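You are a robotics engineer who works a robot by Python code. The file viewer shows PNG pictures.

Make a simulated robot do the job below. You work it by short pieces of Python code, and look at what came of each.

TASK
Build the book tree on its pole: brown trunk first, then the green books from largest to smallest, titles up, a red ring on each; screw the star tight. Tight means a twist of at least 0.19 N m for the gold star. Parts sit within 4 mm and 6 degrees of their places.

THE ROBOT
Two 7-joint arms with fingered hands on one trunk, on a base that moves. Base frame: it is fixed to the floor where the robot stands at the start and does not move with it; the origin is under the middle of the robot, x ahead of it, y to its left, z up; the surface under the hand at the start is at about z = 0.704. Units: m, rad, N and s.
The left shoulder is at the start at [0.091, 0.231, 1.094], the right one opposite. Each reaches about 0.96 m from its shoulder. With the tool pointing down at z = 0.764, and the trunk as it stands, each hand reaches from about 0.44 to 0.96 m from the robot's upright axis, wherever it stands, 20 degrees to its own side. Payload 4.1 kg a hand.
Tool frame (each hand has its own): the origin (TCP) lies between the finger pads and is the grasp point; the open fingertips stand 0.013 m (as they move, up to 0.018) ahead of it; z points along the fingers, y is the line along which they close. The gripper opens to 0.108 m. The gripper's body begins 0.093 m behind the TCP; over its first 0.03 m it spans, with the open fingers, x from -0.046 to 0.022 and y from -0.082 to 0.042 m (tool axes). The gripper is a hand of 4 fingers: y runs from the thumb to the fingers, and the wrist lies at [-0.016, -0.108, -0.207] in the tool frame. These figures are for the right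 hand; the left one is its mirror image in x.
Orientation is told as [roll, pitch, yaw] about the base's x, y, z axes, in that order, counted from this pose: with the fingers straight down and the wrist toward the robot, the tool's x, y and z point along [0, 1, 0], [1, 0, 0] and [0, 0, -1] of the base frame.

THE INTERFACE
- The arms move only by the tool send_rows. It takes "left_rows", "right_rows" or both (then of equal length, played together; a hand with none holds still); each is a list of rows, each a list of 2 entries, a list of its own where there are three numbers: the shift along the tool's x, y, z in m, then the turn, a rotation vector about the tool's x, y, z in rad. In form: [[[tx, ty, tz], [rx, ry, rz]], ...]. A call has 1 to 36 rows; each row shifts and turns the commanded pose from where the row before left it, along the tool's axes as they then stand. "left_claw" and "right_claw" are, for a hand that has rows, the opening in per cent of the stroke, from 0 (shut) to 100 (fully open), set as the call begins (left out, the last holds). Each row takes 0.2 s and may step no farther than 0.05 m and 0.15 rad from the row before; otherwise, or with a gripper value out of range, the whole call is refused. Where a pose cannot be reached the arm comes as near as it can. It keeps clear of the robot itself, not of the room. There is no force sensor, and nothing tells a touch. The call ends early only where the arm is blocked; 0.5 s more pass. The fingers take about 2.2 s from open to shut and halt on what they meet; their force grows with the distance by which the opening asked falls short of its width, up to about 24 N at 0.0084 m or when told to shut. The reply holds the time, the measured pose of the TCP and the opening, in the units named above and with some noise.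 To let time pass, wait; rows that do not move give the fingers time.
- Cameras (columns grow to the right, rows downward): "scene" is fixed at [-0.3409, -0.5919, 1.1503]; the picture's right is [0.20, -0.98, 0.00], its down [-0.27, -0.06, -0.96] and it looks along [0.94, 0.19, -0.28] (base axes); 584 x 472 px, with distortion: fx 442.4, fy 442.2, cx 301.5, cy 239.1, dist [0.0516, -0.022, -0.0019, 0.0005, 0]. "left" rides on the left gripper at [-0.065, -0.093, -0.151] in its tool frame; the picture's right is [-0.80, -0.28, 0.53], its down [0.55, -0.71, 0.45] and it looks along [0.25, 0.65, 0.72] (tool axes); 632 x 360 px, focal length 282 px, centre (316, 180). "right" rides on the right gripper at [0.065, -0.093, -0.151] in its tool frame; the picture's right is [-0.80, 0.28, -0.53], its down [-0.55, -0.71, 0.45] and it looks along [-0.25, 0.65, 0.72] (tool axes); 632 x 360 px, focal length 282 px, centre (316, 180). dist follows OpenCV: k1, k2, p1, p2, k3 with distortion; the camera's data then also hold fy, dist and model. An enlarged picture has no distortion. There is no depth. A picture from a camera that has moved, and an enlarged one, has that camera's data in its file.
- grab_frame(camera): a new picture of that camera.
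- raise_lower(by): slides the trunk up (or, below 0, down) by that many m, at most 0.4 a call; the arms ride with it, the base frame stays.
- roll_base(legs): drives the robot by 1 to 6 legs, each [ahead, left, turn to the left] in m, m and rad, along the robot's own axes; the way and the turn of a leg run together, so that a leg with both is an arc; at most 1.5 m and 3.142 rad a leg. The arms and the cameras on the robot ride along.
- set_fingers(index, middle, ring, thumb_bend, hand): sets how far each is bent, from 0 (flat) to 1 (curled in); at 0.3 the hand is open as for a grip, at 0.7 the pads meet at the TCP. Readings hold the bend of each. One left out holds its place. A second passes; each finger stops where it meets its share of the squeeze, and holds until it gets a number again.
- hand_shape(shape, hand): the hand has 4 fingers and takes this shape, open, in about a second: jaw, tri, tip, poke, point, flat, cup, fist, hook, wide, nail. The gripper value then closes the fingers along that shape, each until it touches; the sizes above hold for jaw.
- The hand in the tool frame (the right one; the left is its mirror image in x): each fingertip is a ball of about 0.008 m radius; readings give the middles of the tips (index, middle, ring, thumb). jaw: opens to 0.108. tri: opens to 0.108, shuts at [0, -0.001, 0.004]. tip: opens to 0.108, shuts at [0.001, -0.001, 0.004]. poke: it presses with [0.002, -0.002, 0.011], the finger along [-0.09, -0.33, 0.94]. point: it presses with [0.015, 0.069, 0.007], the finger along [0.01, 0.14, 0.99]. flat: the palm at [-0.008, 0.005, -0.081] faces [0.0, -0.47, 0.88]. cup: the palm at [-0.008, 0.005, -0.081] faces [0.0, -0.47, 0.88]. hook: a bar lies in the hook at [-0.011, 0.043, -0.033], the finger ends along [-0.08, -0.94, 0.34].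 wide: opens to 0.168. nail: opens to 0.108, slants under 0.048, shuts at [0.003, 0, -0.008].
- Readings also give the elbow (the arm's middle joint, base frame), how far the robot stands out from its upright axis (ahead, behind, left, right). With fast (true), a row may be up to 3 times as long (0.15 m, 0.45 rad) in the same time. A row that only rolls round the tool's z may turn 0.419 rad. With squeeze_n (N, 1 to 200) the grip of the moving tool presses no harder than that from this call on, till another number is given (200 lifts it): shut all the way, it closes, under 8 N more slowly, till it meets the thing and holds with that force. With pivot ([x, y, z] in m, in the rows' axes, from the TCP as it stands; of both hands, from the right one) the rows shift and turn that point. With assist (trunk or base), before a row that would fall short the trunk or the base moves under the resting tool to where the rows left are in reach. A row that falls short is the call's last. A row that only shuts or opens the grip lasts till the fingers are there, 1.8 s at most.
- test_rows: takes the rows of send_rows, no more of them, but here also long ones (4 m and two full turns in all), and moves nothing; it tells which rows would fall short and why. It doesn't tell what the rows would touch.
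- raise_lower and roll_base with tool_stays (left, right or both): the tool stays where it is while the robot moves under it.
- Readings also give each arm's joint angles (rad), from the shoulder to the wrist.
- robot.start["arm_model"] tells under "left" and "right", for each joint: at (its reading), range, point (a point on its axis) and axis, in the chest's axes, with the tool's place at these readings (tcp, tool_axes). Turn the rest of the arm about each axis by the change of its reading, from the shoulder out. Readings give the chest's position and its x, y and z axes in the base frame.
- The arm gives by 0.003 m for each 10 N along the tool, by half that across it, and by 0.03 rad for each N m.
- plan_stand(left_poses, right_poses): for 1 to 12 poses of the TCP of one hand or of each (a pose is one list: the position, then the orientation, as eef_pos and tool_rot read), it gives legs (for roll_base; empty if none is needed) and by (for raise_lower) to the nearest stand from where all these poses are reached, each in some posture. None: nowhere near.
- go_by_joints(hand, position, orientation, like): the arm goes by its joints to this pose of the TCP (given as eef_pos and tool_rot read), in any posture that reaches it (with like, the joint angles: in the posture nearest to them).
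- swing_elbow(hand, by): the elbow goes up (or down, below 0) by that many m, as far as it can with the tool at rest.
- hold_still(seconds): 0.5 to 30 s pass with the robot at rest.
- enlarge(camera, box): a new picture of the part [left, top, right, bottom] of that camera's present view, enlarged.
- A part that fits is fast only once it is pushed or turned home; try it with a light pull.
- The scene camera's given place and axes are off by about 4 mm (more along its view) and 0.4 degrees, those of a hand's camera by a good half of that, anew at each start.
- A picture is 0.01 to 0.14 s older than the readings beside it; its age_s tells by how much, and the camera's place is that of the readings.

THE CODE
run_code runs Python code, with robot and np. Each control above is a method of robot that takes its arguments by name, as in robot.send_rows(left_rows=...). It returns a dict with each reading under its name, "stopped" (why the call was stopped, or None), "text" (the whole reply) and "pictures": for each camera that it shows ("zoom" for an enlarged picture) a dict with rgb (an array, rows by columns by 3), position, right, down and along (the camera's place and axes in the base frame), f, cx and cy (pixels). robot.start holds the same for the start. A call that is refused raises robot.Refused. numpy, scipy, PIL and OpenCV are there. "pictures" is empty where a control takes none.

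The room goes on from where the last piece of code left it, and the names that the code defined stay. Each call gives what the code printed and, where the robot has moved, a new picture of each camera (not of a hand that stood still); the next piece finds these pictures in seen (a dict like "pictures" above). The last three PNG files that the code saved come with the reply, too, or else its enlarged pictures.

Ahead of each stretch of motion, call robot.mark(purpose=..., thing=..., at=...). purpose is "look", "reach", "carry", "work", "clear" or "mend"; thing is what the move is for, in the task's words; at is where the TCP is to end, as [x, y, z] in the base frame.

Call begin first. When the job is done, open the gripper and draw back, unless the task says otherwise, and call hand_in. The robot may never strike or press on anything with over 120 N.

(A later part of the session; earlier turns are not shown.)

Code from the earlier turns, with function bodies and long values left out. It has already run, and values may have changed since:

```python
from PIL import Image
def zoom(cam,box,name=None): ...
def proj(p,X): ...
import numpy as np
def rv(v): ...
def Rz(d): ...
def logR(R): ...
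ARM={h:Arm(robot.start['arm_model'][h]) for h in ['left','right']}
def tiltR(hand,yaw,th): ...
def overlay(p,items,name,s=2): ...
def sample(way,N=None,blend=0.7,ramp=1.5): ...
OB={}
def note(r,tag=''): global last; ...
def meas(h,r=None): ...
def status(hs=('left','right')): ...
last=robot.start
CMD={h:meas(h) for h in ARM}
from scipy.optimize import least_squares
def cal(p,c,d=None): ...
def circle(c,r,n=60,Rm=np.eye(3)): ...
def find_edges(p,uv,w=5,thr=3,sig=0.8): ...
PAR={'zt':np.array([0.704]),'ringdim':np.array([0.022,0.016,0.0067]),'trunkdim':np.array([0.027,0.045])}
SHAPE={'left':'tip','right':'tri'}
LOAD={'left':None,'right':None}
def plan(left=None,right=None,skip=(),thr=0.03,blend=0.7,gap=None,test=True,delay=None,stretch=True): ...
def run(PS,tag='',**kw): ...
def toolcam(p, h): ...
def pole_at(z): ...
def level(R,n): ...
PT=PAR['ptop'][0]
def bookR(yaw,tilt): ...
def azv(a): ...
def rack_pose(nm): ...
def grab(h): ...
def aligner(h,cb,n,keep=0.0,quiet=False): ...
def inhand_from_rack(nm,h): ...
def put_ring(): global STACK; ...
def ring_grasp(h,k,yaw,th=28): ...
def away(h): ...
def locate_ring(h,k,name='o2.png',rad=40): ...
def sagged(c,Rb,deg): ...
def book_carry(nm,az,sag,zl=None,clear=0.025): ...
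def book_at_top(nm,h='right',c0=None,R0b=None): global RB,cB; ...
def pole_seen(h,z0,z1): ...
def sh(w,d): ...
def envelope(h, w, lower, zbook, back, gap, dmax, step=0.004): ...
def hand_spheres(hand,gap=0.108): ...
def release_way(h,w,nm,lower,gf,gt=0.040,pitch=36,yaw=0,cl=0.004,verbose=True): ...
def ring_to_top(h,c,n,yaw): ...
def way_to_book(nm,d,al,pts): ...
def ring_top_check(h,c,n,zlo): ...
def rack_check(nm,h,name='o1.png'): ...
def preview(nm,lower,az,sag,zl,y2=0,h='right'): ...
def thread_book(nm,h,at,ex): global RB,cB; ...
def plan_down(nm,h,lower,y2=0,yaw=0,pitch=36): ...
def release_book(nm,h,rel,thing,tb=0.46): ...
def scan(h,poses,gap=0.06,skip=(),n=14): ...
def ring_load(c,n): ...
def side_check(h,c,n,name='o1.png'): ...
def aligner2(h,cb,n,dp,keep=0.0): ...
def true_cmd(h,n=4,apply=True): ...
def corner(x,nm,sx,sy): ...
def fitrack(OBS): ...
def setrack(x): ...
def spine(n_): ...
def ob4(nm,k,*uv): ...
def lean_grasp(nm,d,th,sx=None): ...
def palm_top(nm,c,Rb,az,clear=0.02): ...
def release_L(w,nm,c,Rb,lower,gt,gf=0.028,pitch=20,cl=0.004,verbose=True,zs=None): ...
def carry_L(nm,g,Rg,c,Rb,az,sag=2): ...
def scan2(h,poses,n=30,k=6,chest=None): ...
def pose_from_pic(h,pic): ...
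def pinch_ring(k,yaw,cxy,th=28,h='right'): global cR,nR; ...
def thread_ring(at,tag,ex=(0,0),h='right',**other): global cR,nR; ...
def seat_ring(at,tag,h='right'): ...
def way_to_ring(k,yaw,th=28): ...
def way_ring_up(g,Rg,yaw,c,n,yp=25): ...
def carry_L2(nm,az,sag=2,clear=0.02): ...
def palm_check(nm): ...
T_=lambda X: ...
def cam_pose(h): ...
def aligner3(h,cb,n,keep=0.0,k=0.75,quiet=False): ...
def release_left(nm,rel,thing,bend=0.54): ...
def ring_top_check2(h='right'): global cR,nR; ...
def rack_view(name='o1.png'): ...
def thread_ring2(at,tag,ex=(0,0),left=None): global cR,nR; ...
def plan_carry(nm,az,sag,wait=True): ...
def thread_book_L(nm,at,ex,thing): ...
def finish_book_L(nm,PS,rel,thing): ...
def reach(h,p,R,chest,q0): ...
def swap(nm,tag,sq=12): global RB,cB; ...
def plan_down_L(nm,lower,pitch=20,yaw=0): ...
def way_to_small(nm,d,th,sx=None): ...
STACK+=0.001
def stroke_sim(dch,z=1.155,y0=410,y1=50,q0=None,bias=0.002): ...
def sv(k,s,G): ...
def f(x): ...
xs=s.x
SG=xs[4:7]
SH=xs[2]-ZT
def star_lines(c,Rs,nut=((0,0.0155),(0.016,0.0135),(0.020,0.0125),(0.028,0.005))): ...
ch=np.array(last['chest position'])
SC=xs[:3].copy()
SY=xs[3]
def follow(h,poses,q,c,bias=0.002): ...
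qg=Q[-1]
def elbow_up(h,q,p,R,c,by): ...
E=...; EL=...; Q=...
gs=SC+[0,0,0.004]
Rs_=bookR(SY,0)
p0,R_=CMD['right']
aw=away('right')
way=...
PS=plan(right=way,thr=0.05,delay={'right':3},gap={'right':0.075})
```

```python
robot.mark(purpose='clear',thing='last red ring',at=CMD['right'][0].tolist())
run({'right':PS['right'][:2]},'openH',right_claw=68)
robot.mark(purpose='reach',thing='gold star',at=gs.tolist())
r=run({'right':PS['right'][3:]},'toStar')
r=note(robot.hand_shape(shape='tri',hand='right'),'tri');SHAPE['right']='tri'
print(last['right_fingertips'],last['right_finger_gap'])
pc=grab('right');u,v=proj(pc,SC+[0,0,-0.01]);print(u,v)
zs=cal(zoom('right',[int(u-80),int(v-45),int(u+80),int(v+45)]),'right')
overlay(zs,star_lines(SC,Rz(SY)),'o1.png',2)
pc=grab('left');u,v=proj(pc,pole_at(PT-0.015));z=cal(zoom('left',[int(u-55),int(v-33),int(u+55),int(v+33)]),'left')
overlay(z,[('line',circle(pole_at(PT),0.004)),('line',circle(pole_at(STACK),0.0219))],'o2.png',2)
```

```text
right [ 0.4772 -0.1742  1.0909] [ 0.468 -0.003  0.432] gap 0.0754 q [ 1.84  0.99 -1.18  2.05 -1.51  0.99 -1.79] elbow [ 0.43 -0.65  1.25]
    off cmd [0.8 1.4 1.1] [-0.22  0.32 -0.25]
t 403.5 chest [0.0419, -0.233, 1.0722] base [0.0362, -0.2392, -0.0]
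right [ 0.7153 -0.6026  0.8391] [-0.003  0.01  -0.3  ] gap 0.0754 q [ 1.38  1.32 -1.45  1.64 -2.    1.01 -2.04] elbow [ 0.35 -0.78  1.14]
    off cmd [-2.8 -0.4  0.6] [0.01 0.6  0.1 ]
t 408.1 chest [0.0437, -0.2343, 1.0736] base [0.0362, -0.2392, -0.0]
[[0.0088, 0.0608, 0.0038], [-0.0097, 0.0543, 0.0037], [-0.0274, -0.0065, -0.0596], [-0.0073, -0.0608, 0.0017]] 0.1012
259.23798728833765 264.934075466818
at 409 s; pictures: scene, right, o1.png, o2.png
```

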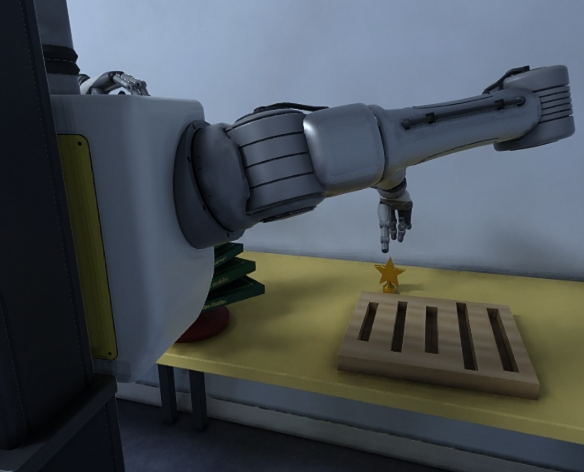

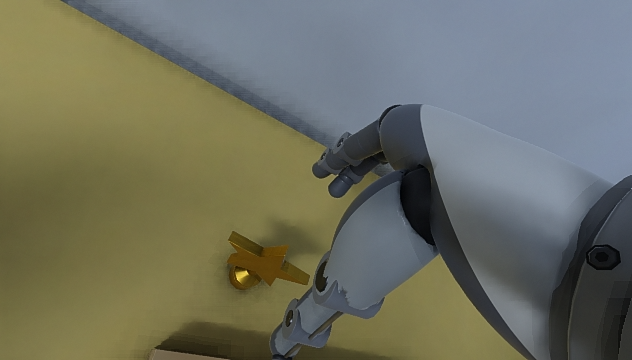

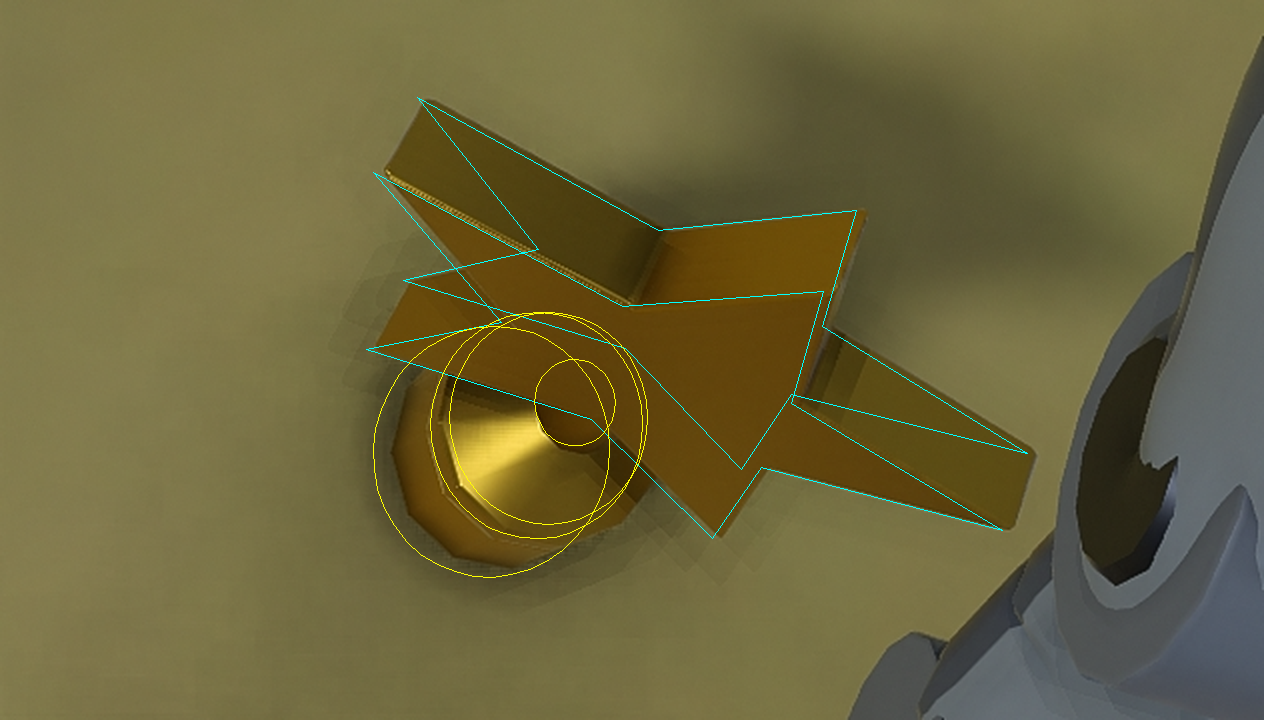

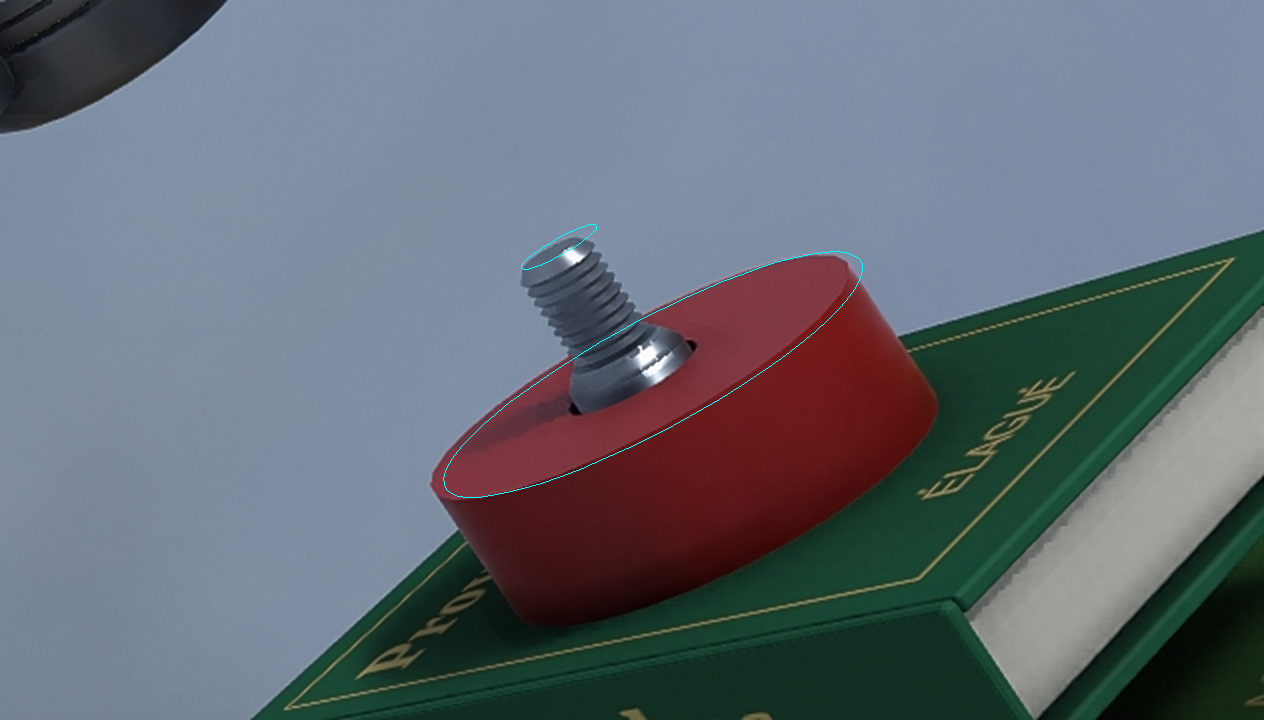

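```python
from scipy.ndimage import gaussian_filter,map_coordinates
def in_star(X,G,m=0.0004):
    # X in the star frame
    a=np.mod(np.arctan2(X[...,1],X[...,2])+np.pi/5,2*np.pi/5)-np.pi/5;r=np.hypot(X[...,1],X[...,2]);u=r*np.cos(a);w=np.abs(r*np.sin(a))
    A=np.array([G[0],0]);B=G[1]*np.array([np.cos(np.pi/5),np.sin(np.pi/5)]);n=np.array([B[1]-A[1],A[0]-B[0]]);n/=np.linalg.norm(n)
    return (np.abs(X[...,0])<G[2]/2-m)&((u-A[0])*n[0]+w*n[1]<-m)
def star_edges(G):
    E=[]
    for k in range(10):
        for s_ in(-1,1): E.append((sv(k,s_,G),sv(k+1,s_,G)))
        if k%2==0: E.append((sv(k,-1,G),sv(k,1,G)))
    return E
def goldness(im,uv):
    V=np.stack([map_coordinates(im[...,k],[uv[:,1],uv[:,0]],order=1,mode='nearest') for k in range(3)],1)+1
    return (V[:,0]>V[:,1]*1.08)&(V[:,2]<V[:,1]*0.5)&(V[:,1]>V[:,0]*0.45)
def star_obs(p,c,Rs,G,w,n=12):
    im=gaussian_filter(np.asarray(p['rgb'],float),(1,1,0));cam=Rs.T@(np.array(p['position'])-c);out=[]
    for i,(a,b) in enumerate(star_edges(G)):
        X=a+(b-a)*np.linspace(0.15,0.85,n)[:,None];d=cam-X;d/=np.linalg.norm(d,axis=1)[:,None]
        vis=~in_star(X[:,None]+d[:,None]*np.linspace(0.0005,0.08,160)[None,:,None],G,0.0001).any(1)
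        # silhouette only: the ray carried on behind the edge misses the star
        sil=~in_star(X[:,None]-d[:,None]*np.linspace(0.0005,0.08,160)[None,:,None],G,0.0001).any(1)
        ok=vis&sil&~((X[:,2]<-0.012)&(np.abs(X[:,1])<0.009))
        if ok.sum()<3: continue
        uv=proj(p,c+X[ok]@Rs.T);e=find_edges(p,uv,w,thr=4)
        if len(e)==0: continue
        t=uv[-1]-uv[0];t/=np.linalg.norm(t);nn=np.array([t[1],-t[0]]);g=goldness(im,e+2.5*nn)|goldness(im,e-2.5*nn)
        if g.any(): out.append((i,e[g]))
    return out
def star_res(p,O,c,Rs,G):
    E=star_edges(G);r=[]
    for i,e in O:
        A,B=proj(p,c+np.array(E[i])@Rs.T);t=(B-A)/np.linalg.norm(B-A);r.append((e-A)@[t[1],-t[0]])
    return np.concatenate(r) if r else np.zeros(0)
def fit_star(pics,c0,R0_,sd_c=0.004,sd_r=(0.1,0.1,0.1),ws=(9,5,3,2),G=None,freeG=False,quiet=False):
    G0=np.array(SG if G is None else G);x=np.zeros(9)
    for w in ws:
        Os=[star_obs(p,c0+x[:3],R0_@rv(x[3:6]),G0+x[6:],w) for p in pics]
        def f(x): return np.concatenate([star_res(p,O,c0+x[:3],R0_@rv(x[3:6]),G0+x[6:]) for p,O in zip(pics,Os)]+[x[:3]/sd_c,x[3:6]/np.array(sd_r),x[6:]/(0.002 if freeG else 1e-6)])
        s=least_squares(f,x,loss='cauchy',f_scale=max(0.7,w/4),x_scale=[1e-3]*3+[1e-2]*3+[1e-3]*3);x=s.x
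    r=f(x)[:-9]
    if not quiet: print('star shift mm',np.round(x[:3]*1000,2),'turn deg',np.round(np.degrees(x[3:6]),2),'G',np.round((G0+x[6:])*1000,2),'inl',(np.abs(r)<1).sum(),'/',len(r))
    return c0+x[:3],R0_@rv(x[3:6]),G0+x[6:]
c1,R1,G1=fit_star([zs],SC,Rz(SY),sd_c=np.array([0.004,0.004,0.0005]),sd_r=(0.002,0.002,0.1),freeG=True)
c2,R2,G2=fit_star([zs],c1,R1,G=G1)
SG_old=SG.copy();SG=G1
overlay(zs,star_lines(c1,R1,nut=((0,0.0142),(0.016,0.0142),(0.018,0.0125),(0.028,0.005))),'o1.png',2)
print(c1,meas('right')[0],pose_from_pic('right',zs)[0])
```

```text
star shift mm [ 0.21 -1.11  0.01] turn deg [0.01 0.01 0.06] G [41.29 17.05  9.56] inl 131 / 133
star shift mm [-0.    0.01  0.01] turn deg [0.04 0.02 0.02] G [41.29 17.05  9.56] inl 134 / 135
[ 0.7183 -0.6033  0.7595] [ 0.7154 -0.6026  0.8391] [ 0.7162 -0.6024  0.838 ]
at 409 s; pictures: o1.png
```

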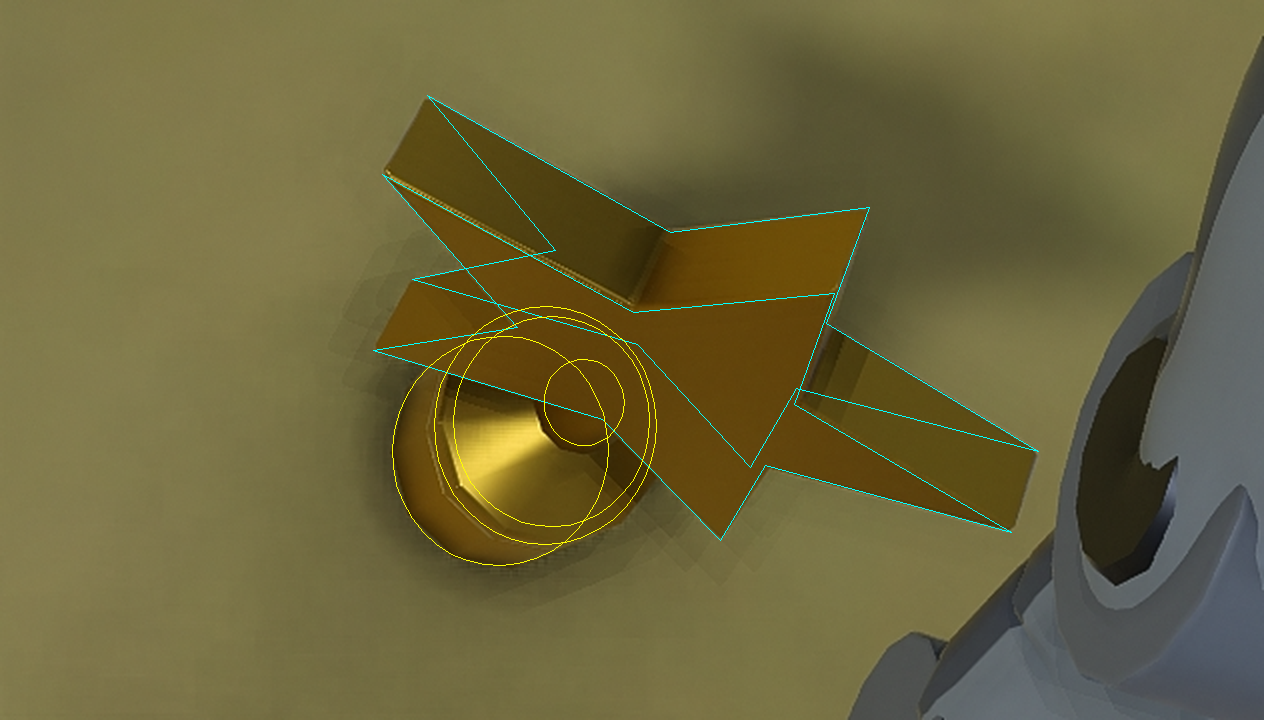

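```python
SC=c1.copy();RS=R1.copy();gs=SC+[0,0,0.004]
pp,Rp=pose_from_pic('right',zs);Rm=meas('right')[1];Rav=Rp@rv(logR(Rp.T@Rm)/2)
print(np.degrees(logR(Rp@Rs_.T)),np.degrees(logR(Rm@Rs_.T)))
CMD['right']=(pp,Rav)
PS=plan(right=[(gs+[0,0,0.04],Rs_,0.4),(gs,Rs_,0.25)],thr=0.02,gap={'right':0.04},test=False,blend=0.3)
r=run(PS,'downStar',right_claw=34)
zt=toolcam(zoom('right',[230,150,410,310]),'right')
RT0=Rs_.T@RS
cT,RT,_=fit_star([zt],np.array([0,0,0.004]),RT0,sd_r=(0.02,0.02,0.03))
print(np.round(cT*1000,1),RT[:,2],RT[:,0],last['right_fingertips'])
overlay(zt,star_lines(cT,RT,nut=((0,0.0142),(0.016,0.0142))),'o1.png',2)
```

```text
[-0.0536  0.3856  0.1431] [0.0056 0.5982 0.1002]
right 8 rows err 0.0000 margin 0.75 maxdq 0.03 end q [ 1.28  1.25 -1.48  1.58 -2.11  0.91 -1.96] elbow [ 0.37 -0.77  1.11]
     [('hand', 'star1', 0.002, 7), ('hand', 'star2', 0.012, 6)]
arm-arm 0.315 at 0
right [ 0.7174 -0.601   0.7632] [ 0.     0.005 -0.307] gap 0.0351 q [ 1.3   1.25 -1.5   1.6  -2.12  0.91 -1.93] elbow [ 0.37 -0.77  1.11]
    off cmd [-0.9  2.3 -0.3] [ 0.09  0.27 -0.3 ]
t 411.2 chest [0.0437, -0.2343, 1.0736] base [0.0362, -0.2392, -0.0]
star shift mm [-1.1   1.28 -0.89] turn deg [-0.03  0.2   0.57] G [41.29 17.05  9.56] inl 68 / 69
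[-1.1  1.3  3.1] [ 0.0004  0.0038 -1.    ] [0.0109 0.9999 0.0038] [[0.0087, 0.0252, 0.004], [-0.0098, 0.0263, 0.0044], [-0.027, -0.0083, -0.059], [-0.0023, -0.0264, 0.0027]]
at 411 s; pictures: scene, right, o1.png
```

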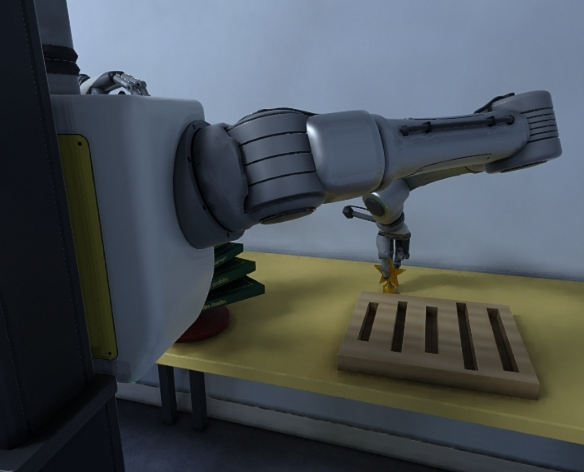

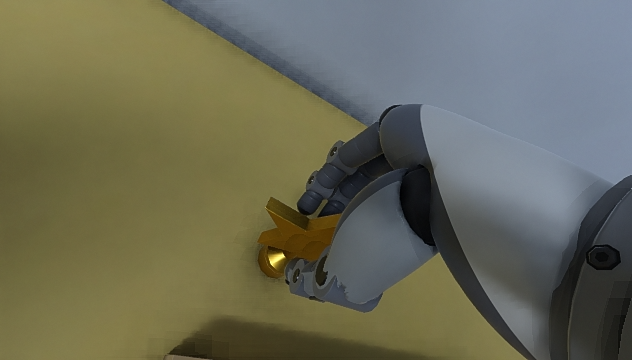

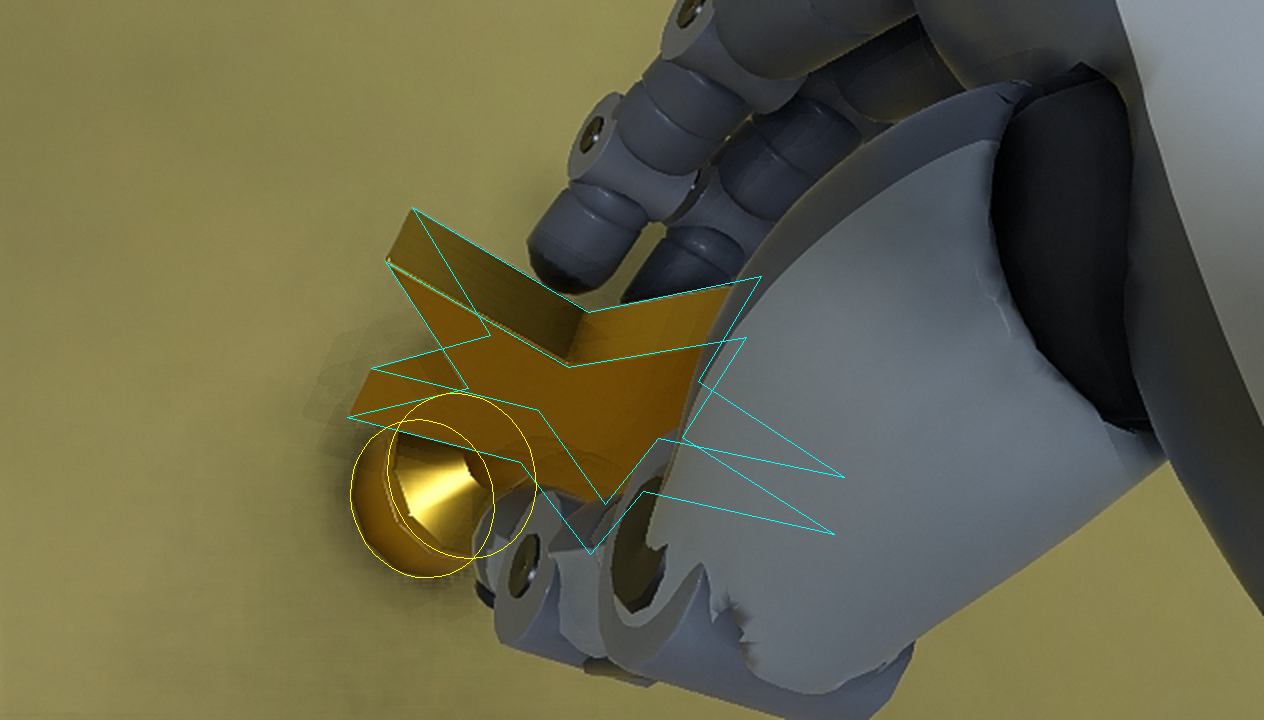

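```python
d=CMD['right'][1]@np.array([-0.0007,0.0015,0]);
r=run({'right':[(CMD['right'][0]+d,CMD['right'][1])]*5},'gStar',right_claw=0,squeeze_n=14)
print(last['right_fingertips'],last['right_bend'])
zt=toolcam(zoom('right',[240,175,380,295]),'right')
cT,RT,_=fit_star([zt],cT-[-0.0007,0.0015,0],RT,sd_r=(0.05,0.05,0.05))
print(np.round(cT*1000,1),RT[:,2],RT[:,0])
overlay(zt,star_lines(cT,RT,nut=((0,0.0142),(0.016,0.0142))),'o1.png',2)
```

```text
right [ 0.7193 -0.6037  0.7626] [ 0.     0.005 -0.309] gap 0.0067 q [ 1.29  1.25 -1.5   1.59 -2.12  0.91 -1.94] elbow [ 0.37 -0.77  1.11]
    off cmd [-0.3  0.8 -0.9] [ 0.09  0.27 -0.42]
t 412.7 chest [0.0437, -0.2342, 1.0736] base [0.0362, -0.2392, -0.0]
[[0.009, 0.0111, 0.0038], [-0.0089, 0.0108, 0.0036], [-0.0274, -0.008, -0.0601], [-0.0004, -0.0124, 0.0028]] [0.67, 0.68, 0.95, 0.67]
star shift mm [ 0.89 -0.51 -1.06] turn deg [ 0.09 -0.07 -1.84] G [41.29 17.05  9.56] inl 69 / 70
[ 0.5 -0.7  2.1] [-0.0011  0.0025 -1.    ] [-0.0212  0.9998  0.0025]
at 413 s; pictures: scene, right, o1.png
```

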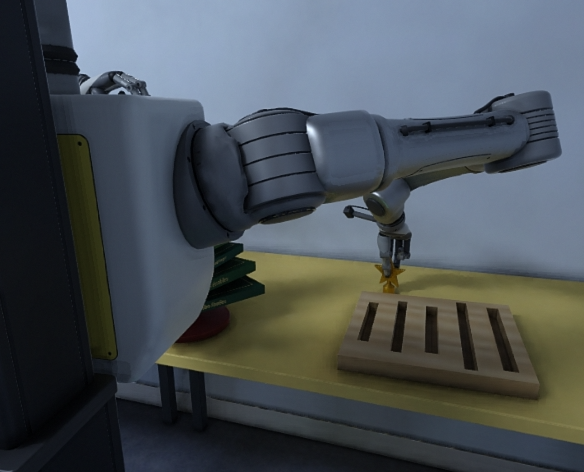

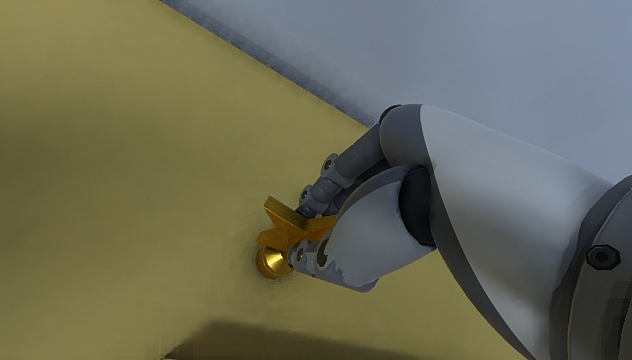

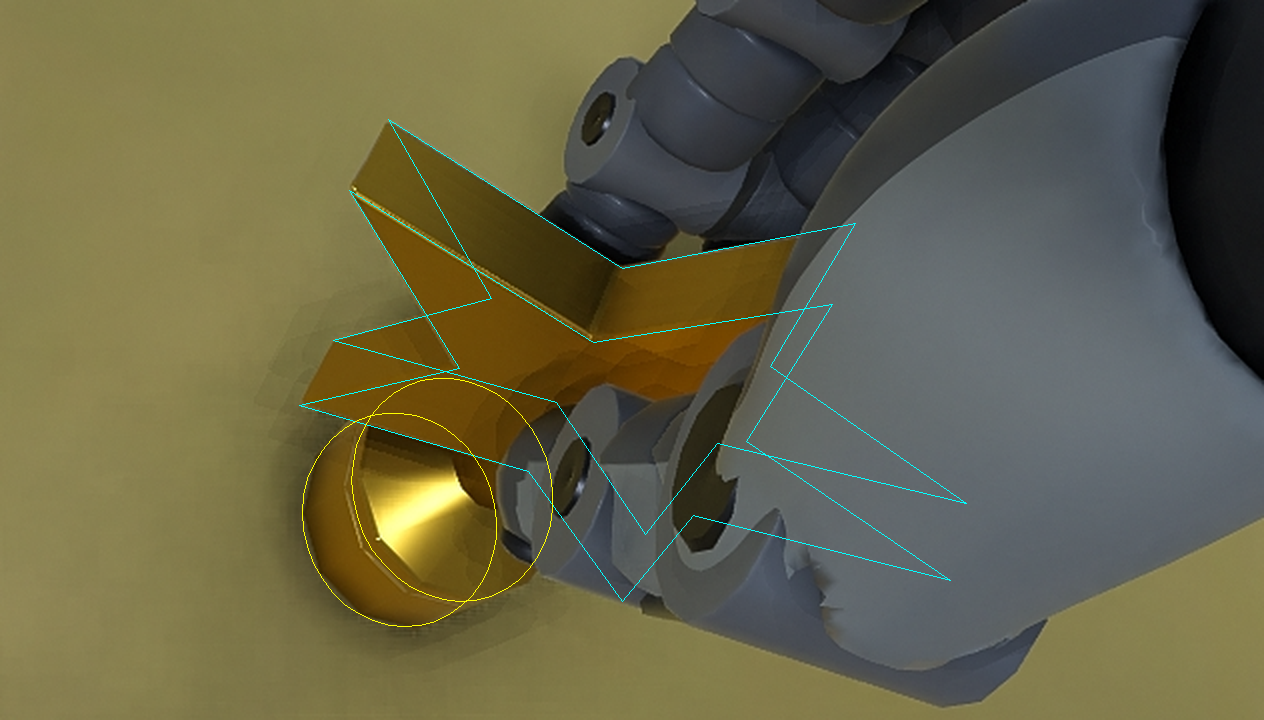

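```python
ch=np.array(last['chest position']);qg=np.array(last['right_joint angles']);gs=CMD['right'][0]
for dz in (0.05,0.1,0.15,0.2,0.25):
  for eu in (0,0.05,0.1):
    c=ch+[0,0,dz]
    way=[(gs+[0,0,dz],Rs_),(np.r_[0.60,-0.40,1.14],bookR(20,0)),(np.r_[PAR['pole'],1.195],bookR(55,0)),(np.r_[PAR['pole'],1.165],bookR(60,0))]
    Q0,E,EL=follow('right',sample(way),qg,c);q=elbow_up('right',Q0[-1],*way[-1],c,eu) if eu else Q0[-1]
    ys=np.arange(60,-301,-10);Q,E,EL=follow('right',[(np.r_[PAR['pole'],1.16],bookR(y,0)) for y in ys],q,c)
    rg=ARM['right'].rng;mg=np.minimum(Q.min(0)-rg[:,0],rg[:,1]-Q.max(0))
    print(dz,eu,'err %.4f'%E.max(),'margins',np.round(mg,2),'maxdq %.2f'%np.abs(np.diff(Q,axis=0)).max(),'start',np.round(Q[0],2),'elbow z',np.round(EL[0][2],2))
```

```text
0.05 0 err 0.0000 margins [0.08 0.79 0.02 0.34 1.37 0.02 0.35] maxdq 0.22 start [ 1.89  0.88 -1.14  1.89 -1.34  1.15 -2.65] elbow z 1.32
0.05 0.05 err 0.0000 margins [0.07 0.74 0.01 0.33 1.5  0.12 0.28] maxdq 0.24 start [ 2.08  0.94 -1.41  1.9  -1.2   0.95 -2.72] elbow z 1.37
0.05 0.1 err 0.0000 margins [0.06 0.59 0.   0.33 1.72 0.16 0.15] maxdq 0.25 start [ 2.3   0.96 -1.71  1.92 -1.01  0.75 -2.85] elbow z 1.42
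0.1 0 err 0.0000 margins [0.23 0.78 0.11 0.31 1.26 0.06 0.41] maxdq 0.24 start [ 1.84  0.87 -1.19  1.97 -1.44  1.08 -2.59] elbow z 1.35
0.1 0.05 err 0.0000 margins [0.16 0.74 0.08 0.21 1.37 0.19 0.37] maxdq 0.26 start [ 2.02  0.92 -1.43  1.98 -1.32  0.89 -2.63] elbow z 1.4
0.1 0.1 err 0.0000 margins [0.14 0.62 0.   0.18 1.53 0.28 0.28] maxdq 0.27 start [ 2.22  0.93 -1.7   1.99 -1.17  0.7  -2.73] elbow z 1.45
0.15 0 err 0.0000 margins [0.37 0.75 0.16 0.3  1.14 0.07 0.43] maxdq 0.26 start [ 1.78  0.85 -1.24  2.03 -1.55  1.02 -2.52] elbow z 1.38
0.15 0.05 err 0.0000 margins [0.35 0.73 0.17 0.2  1.22 0.23 0.46] maxdq 0.28 start [ 1.95  0.89 -1.46  2.03 -1.46  0.85 -2.54] elbow z 1.43
0.15 0.1 err 0.0000 margins [0.34 0.66 0.04 0.11 1.32 0.36 0.41] maxdq 0.30 start [ 2.14  0.89 -1.71  2.04 -1.35  0.65 -2.59] elbow z 1.48
0.2 0 err 0.0000 margins [0.46 0.71 0.17 0.32 1.01 0.04 0.14] maxdq 0.27 start [ 1.72  0.83 -1.3   2.07 -1.67  0.97 -2.46] elbow z 1.4
0.2 0.05 err 0.0000 margins [0.48 0.71 0.17 0.23 1.06 0.21 0.56] maxdq 0.29 start [ 1.89  0.85 -1.5   2.07 -1.62  0.8  -2.44] elbow z 1.46
0.2 0.1 err 0.0000 margins [0.54 0.68 0.25 0.14 1.11 0.35 0.57] maxdq 0.32 start [ 2.07  0.84 -1.71  2.07 -1.54  0.62 -2.44] elbow z 1.51
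0.25 0 err 0.0000 margins [0.53 0.66 0.12 0.33 0.87 0.01 0.04] maxdq 0.32 start [ 1.66  0.79 -1.35  2.1  -1.81  0.94 -2.39] elbow z 1.43
0.25 0.05 err 0.0000 margins [0.54 0.67 0.13 0.32 0.91 0.12 0.11] maxdq 0.29 start [ 1.82  0.8  -1.54  2.1  -1.78  0.78 -2.34] elbow z 1.48
0.25 0.1 err 0.0000 margins [0.59 0.67 0.17 0.24 0.93 0.26 0.55] maxdq 0.31 start [ 1.99  0.79 -1.73  2.1  -1.75  0.61 -2.28] elbow z 1.53
at 413 s; pictures: none, as the robot has not moved
```

```python
OB.pop('star1');OB.pop('star2')
X=np.array([sv(k,0,SG)*0.85 for k in range(0,10,2)]+[[0,0,0],[0,0,-0.03],[0,0,-0.044]]);LOAD['right']=(cT+X@RT.T,np.array([0.007]*5+[0.015,0.012,0.0145]))
robot.mark(purpose='carry',thing='gold star to the pole top',at=[PAR['pole'][0],PAR['pole'][1],1.18])
r=note(robot.raise_lower(by=0.2,tool_stays='left'),'raise')
ch2=np.array(last['chest position']);print(ch2-ch);ch=ch2
CMD['right']=((meas('right')[0]+cam_pose('right')[0])/2,CMD['right'][1]);status()
zt=toolcam(zoom('right',[240,175,380,295]),'right')
cT,RT,_=fit_star([zt],cT,RT,sd_r=(0.05,0.05,0.05))
print(np.round(cT*1000,1),RT[:,2],RT[:,0])
overlay(zt,star_lines(cT,RT,nut=((0,0.0142),(0.016,0.0142))),'o1.png',2)
```

```text
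[ 0.0004 -0.0004  0.2001]
left [ 0.6185 -0.0204  1.1411] [-0.001 -0.79  -1.677] gap 0.031 q [ 1.6   1.28 -2.17  1.61  0.44  1.24  0.84] elbow [0.37 0.29 1.37]
    off cmd [-0.4  0.4  0.8] [-0.26  0.07 -0.3 ]
right [ 0.7206 -0.6032  0.9645] [ 0.     0.005 -0.307] gap 0.0064 q [ 1.29  1.25 -1.5   1.59 -2.12  0.91 -1.94] elbow [ 0.37 -0.77  1.31]
    off cmd [ 0.5 -0.2  1.8] [ 0.09  0.27 -0.3 ]
t 416.4 chest [0.0441, -0.2346, 1.2737] base [0.0362, -0.2392, -0.0]
star shift mm [ 0.17  1.55 -0.56] turn deg [ 0.01  2.25 -2.06] G [41.29 17.05  9.56] inl 76 / 76
[0.7 0.8 1.5] [-0.0028  0.0417 -0.9991] [-0.057   0.9975  0.0417]
at 416 s; pictures: scene, right, o1.png
```

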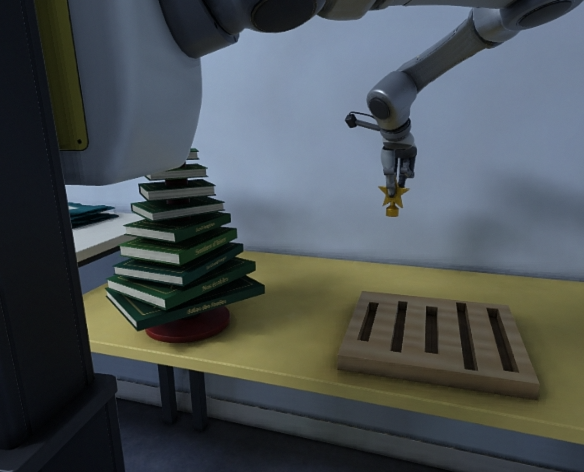

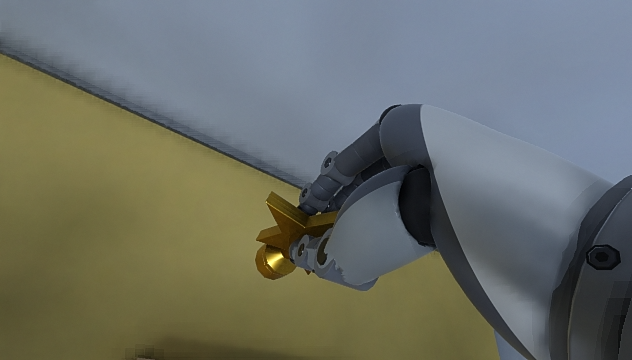

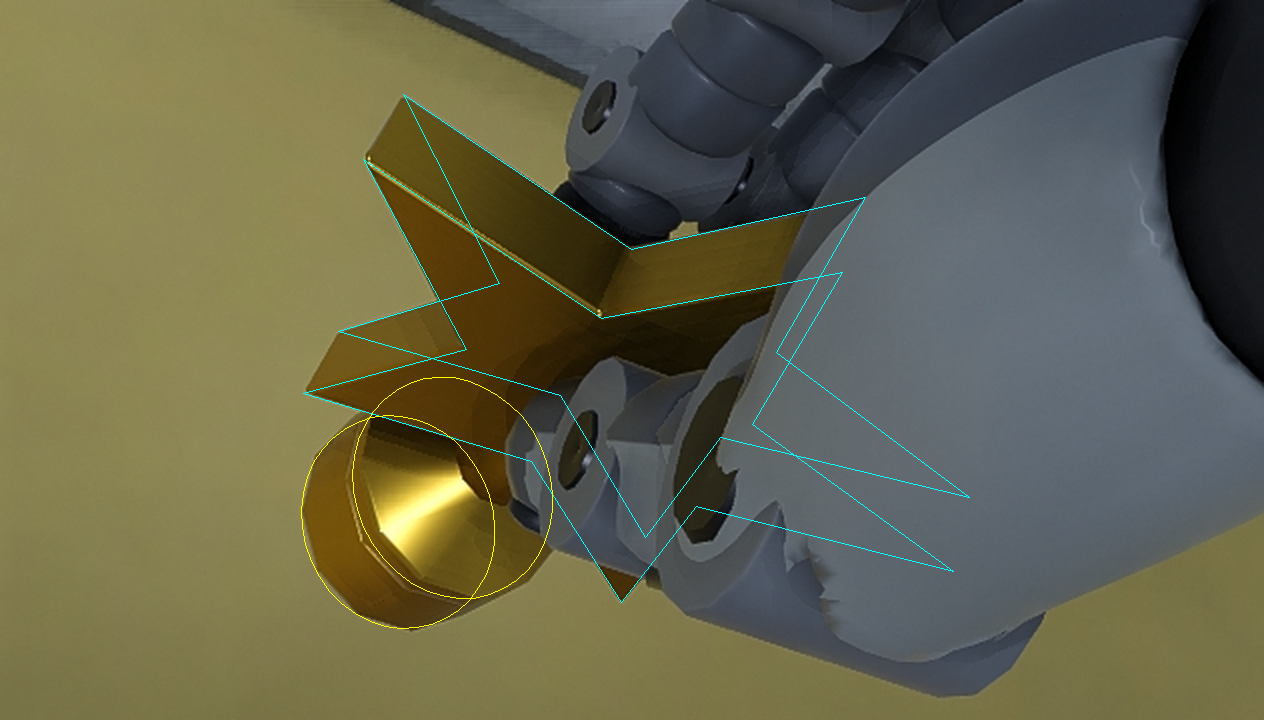

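```python
def nutT(): return cT-RT[:,2]*SH
POLE=np.array([0.4741,-0.1752])
def star_pose(z,yaw,xy=None):
    R=level(bookR(yaw,0),RT[:,2]);return np.r_[POLE if xy is None else xy,z]-R@nutT(),R
pe,Re=star_pose(PT+0.014,60)
way=[(np.r_[0.66,-0.48,1.10],level(bookR(10,0),RT[:,2])),(pe+[0.05,-0.07,0.03],star_pose(0,48)[1],0.8),(pe+[0,0,0.014],Re,0.4),(pe,Re,0.15)]
PS=plan(right=way,thr=0.06)
```

```text
right 22 rows err 0.0000 margin 0.43 maxdq 0.08 end q [ 1.75  0.86 -1.29  2.09 -1.66  0.95 -2.46] elbow [ 0.46 -0.61  1.42]
     [('load', 'pole', 0.011, 21), ('load', 'pring1.075', 0.027, 21), ('load', 'pProverbes', 0.044, 21), ('hand', 'pole', 0.06, 21)]
arm-arm 0.138 at 21
every row is in reach
at 416 s; pictures: scene
```

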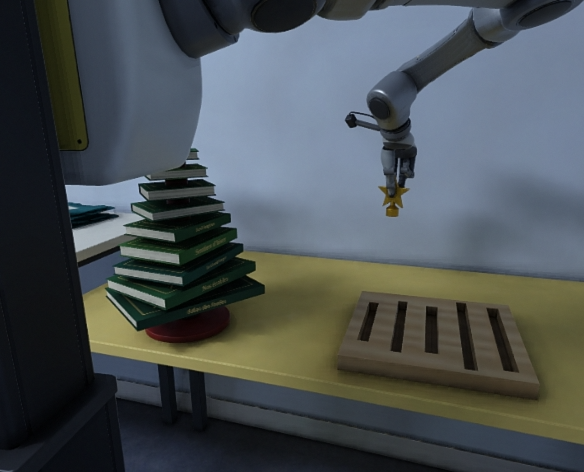

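```python
robot.mark(purpose='carry',thing='gold star to the pole top',at=pe.tolist())
r=run(PS,'starOver')
t=robot.test_rows(right_rows=[[[0,0,0],[0,0,0.2]]]*32)['text'];print('\n'.join(l for l in t.split('\n') if 'fingertips' not in l))
print([ (k,v) for k,v in last.items() if 'allow' in k])
def left_zoom(zc=None,w=80,hh=60):
    pc=grab('left');u,v=proj(pc,np.r_[POLE,PT+0.035 if zc is None else zc]);return cal(zoom('left',[int(u-w),int(v-hh),int(u+w),int(v+hh)]),'left')
zr=zoom('right',[240,175,380,295]);zt=toolcam(zr,'right')
cT,RT,_=fit_star([zt],cT,RT,sd_r=(0.05,0.05,0.05))
print(np.round(cT*1000,1),RT[:,2],RT[:,0])
p,R=meas('right');NUT=((0,0.0142),(0.016,0.0142))
zw=cal(zr,'right');pp,Rp=pose_from_pic('right',zr)
overlay(zw,star_lines(pp+Rp@cT,Rp@RT,nut=NUT)+[('line',circle(np.r_[POLE,STACK],0.0219),(255,255,255)),('line',circle(np.r_[POLE,PT],0.004),(255,255,255))],'o1.png',2)
zl=left_zoom();overlay(zl,star_lines(p+R@cT,R@RT,nut=NUT)+[('line',circle(np.r_[POLE,STACK],0.0219),(255,255,255)),('line',circle(np.r_[POLE,PT],0.004),(255,255,255))],'o2.png',2)
```

```text
right [ 0.4741 -0.1752  1.18  ] [-0.004 -0.04   1.042] gap 0.0064 q [ 1.76  0.85 -1.28  2.09 -1.68  0.96 -2.43] elbow [ 0.46 -0.61  1.41]
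    off cmd [-0.1  1.1  0.9] [-0.12 -0.01 -0.3 ]
t 422.0 chest [0.0442, -0.2328, 1.2716] base [0.0362, -0.2392, -0.0]
every row is in reach
[("right joints allow a turn about the tool's z of", [6.283, -0.349])]
star shift mm [-0.11  0.45  0.81] turn deg [ 1.42 -0.02  1.81] G [41.29 17.05  9.56] inl 70 / 72
[0.6 1.3 2.3] [-0.0275  0.0403 -0.9988] [-0.0254  0.9988  0.041 ]
at 422 s; pictures: scene, right, o1.png, o2.png
```

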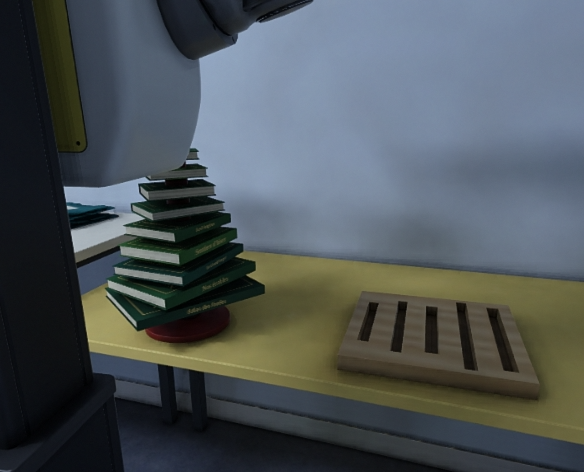

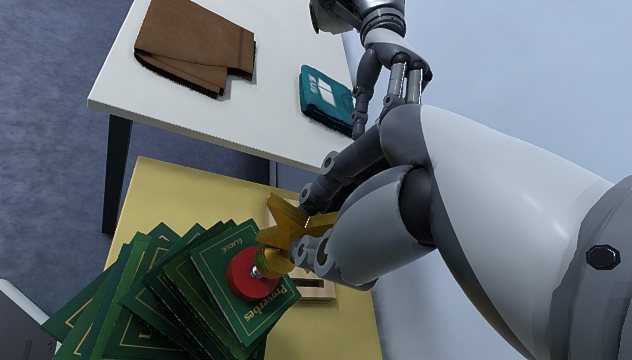

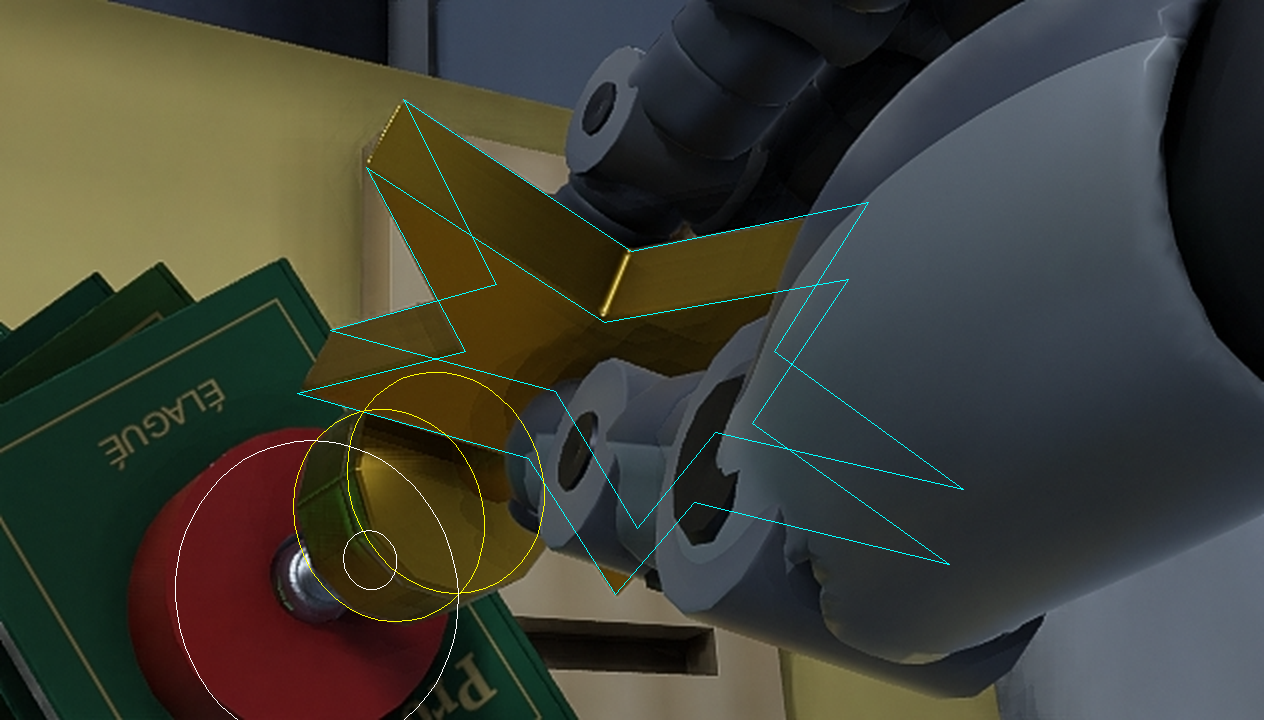

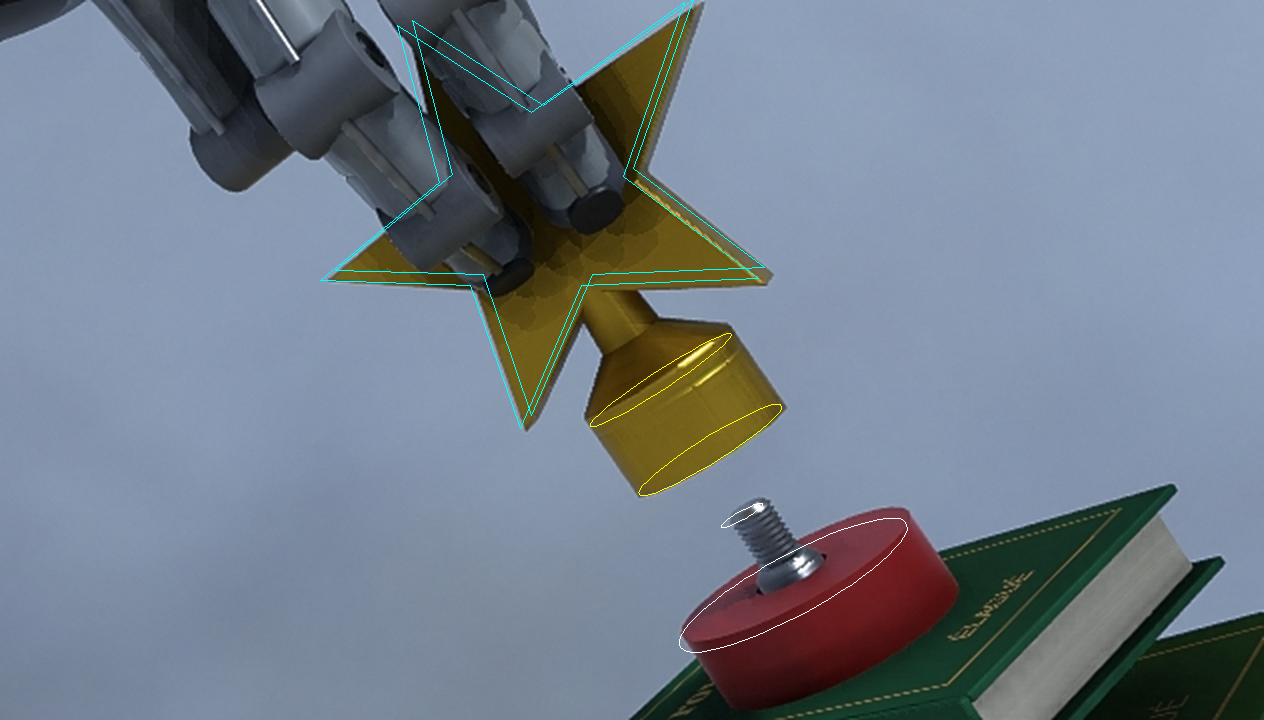

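```python
robot.mark(purpose='carry',thing='gold star onto the pole top (elbow up for turning)',at=pe.tolist())
r=note(robot.swing_elbow(hand='right',by=0.08),'elbow');status(['right'])
print([ (k,v) for k,v in last.items() if 'allow' in k])
q=np.array(last['right_joint angles']);ch=np.array(last['chest position'])
ys=np.arange(60,-301,-10);Q,E,EL=follow('right',[(np.r_[POLE,1.16],bookR(y,0)) for y in ys],q,ch)
rg=ARM['right'].rng;print(np.round(np.minimum(Q.min(0)-rg[:,0],rg[:,1]-Q.max(0)),2))
zr=zoom('right',[215,180,345,310]);zw=cal(zr,'right');zl=left_zoom(PT+0.03,80,66)
Image.fromarray(np.asarray(zr['rgb']).astype(np.uint8)).resize((1264,720)).save('o1.png');Image.fromarray(np.asarray(zl['rgb']).astype(np.uint8)).resize((1264,720)).save('o2.png')
print(zl['position'],zw['position'],np.shape(zl['rgb']))
```

```text
right [ 0.4757 -0.1761  1.1808] [-0.003 -0.04   1.042] gap 0.0064 q [ 2.05  0.88 -1.64  2.09 -1.57  0.66 -2.41] elbow [ 0.43 -0.59  1.5 ]
    off cmd [1.5 0.2 1.7] [-0.09  0.04 -0.3 ]
t 423.1 chest [0.0442, -0.2327, 1.2716] base [0.0362, -0.2392, -0.0]
[]
[0.52 0.69 0.23 0.16 1.1  0.32 0.56]
[0.5744 0.1581 1.1819] [ 0.3702 -0.2265  1.3292] (360, 632, 3)
at 423 s; pictures: scene, o1.png, o2.png
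```

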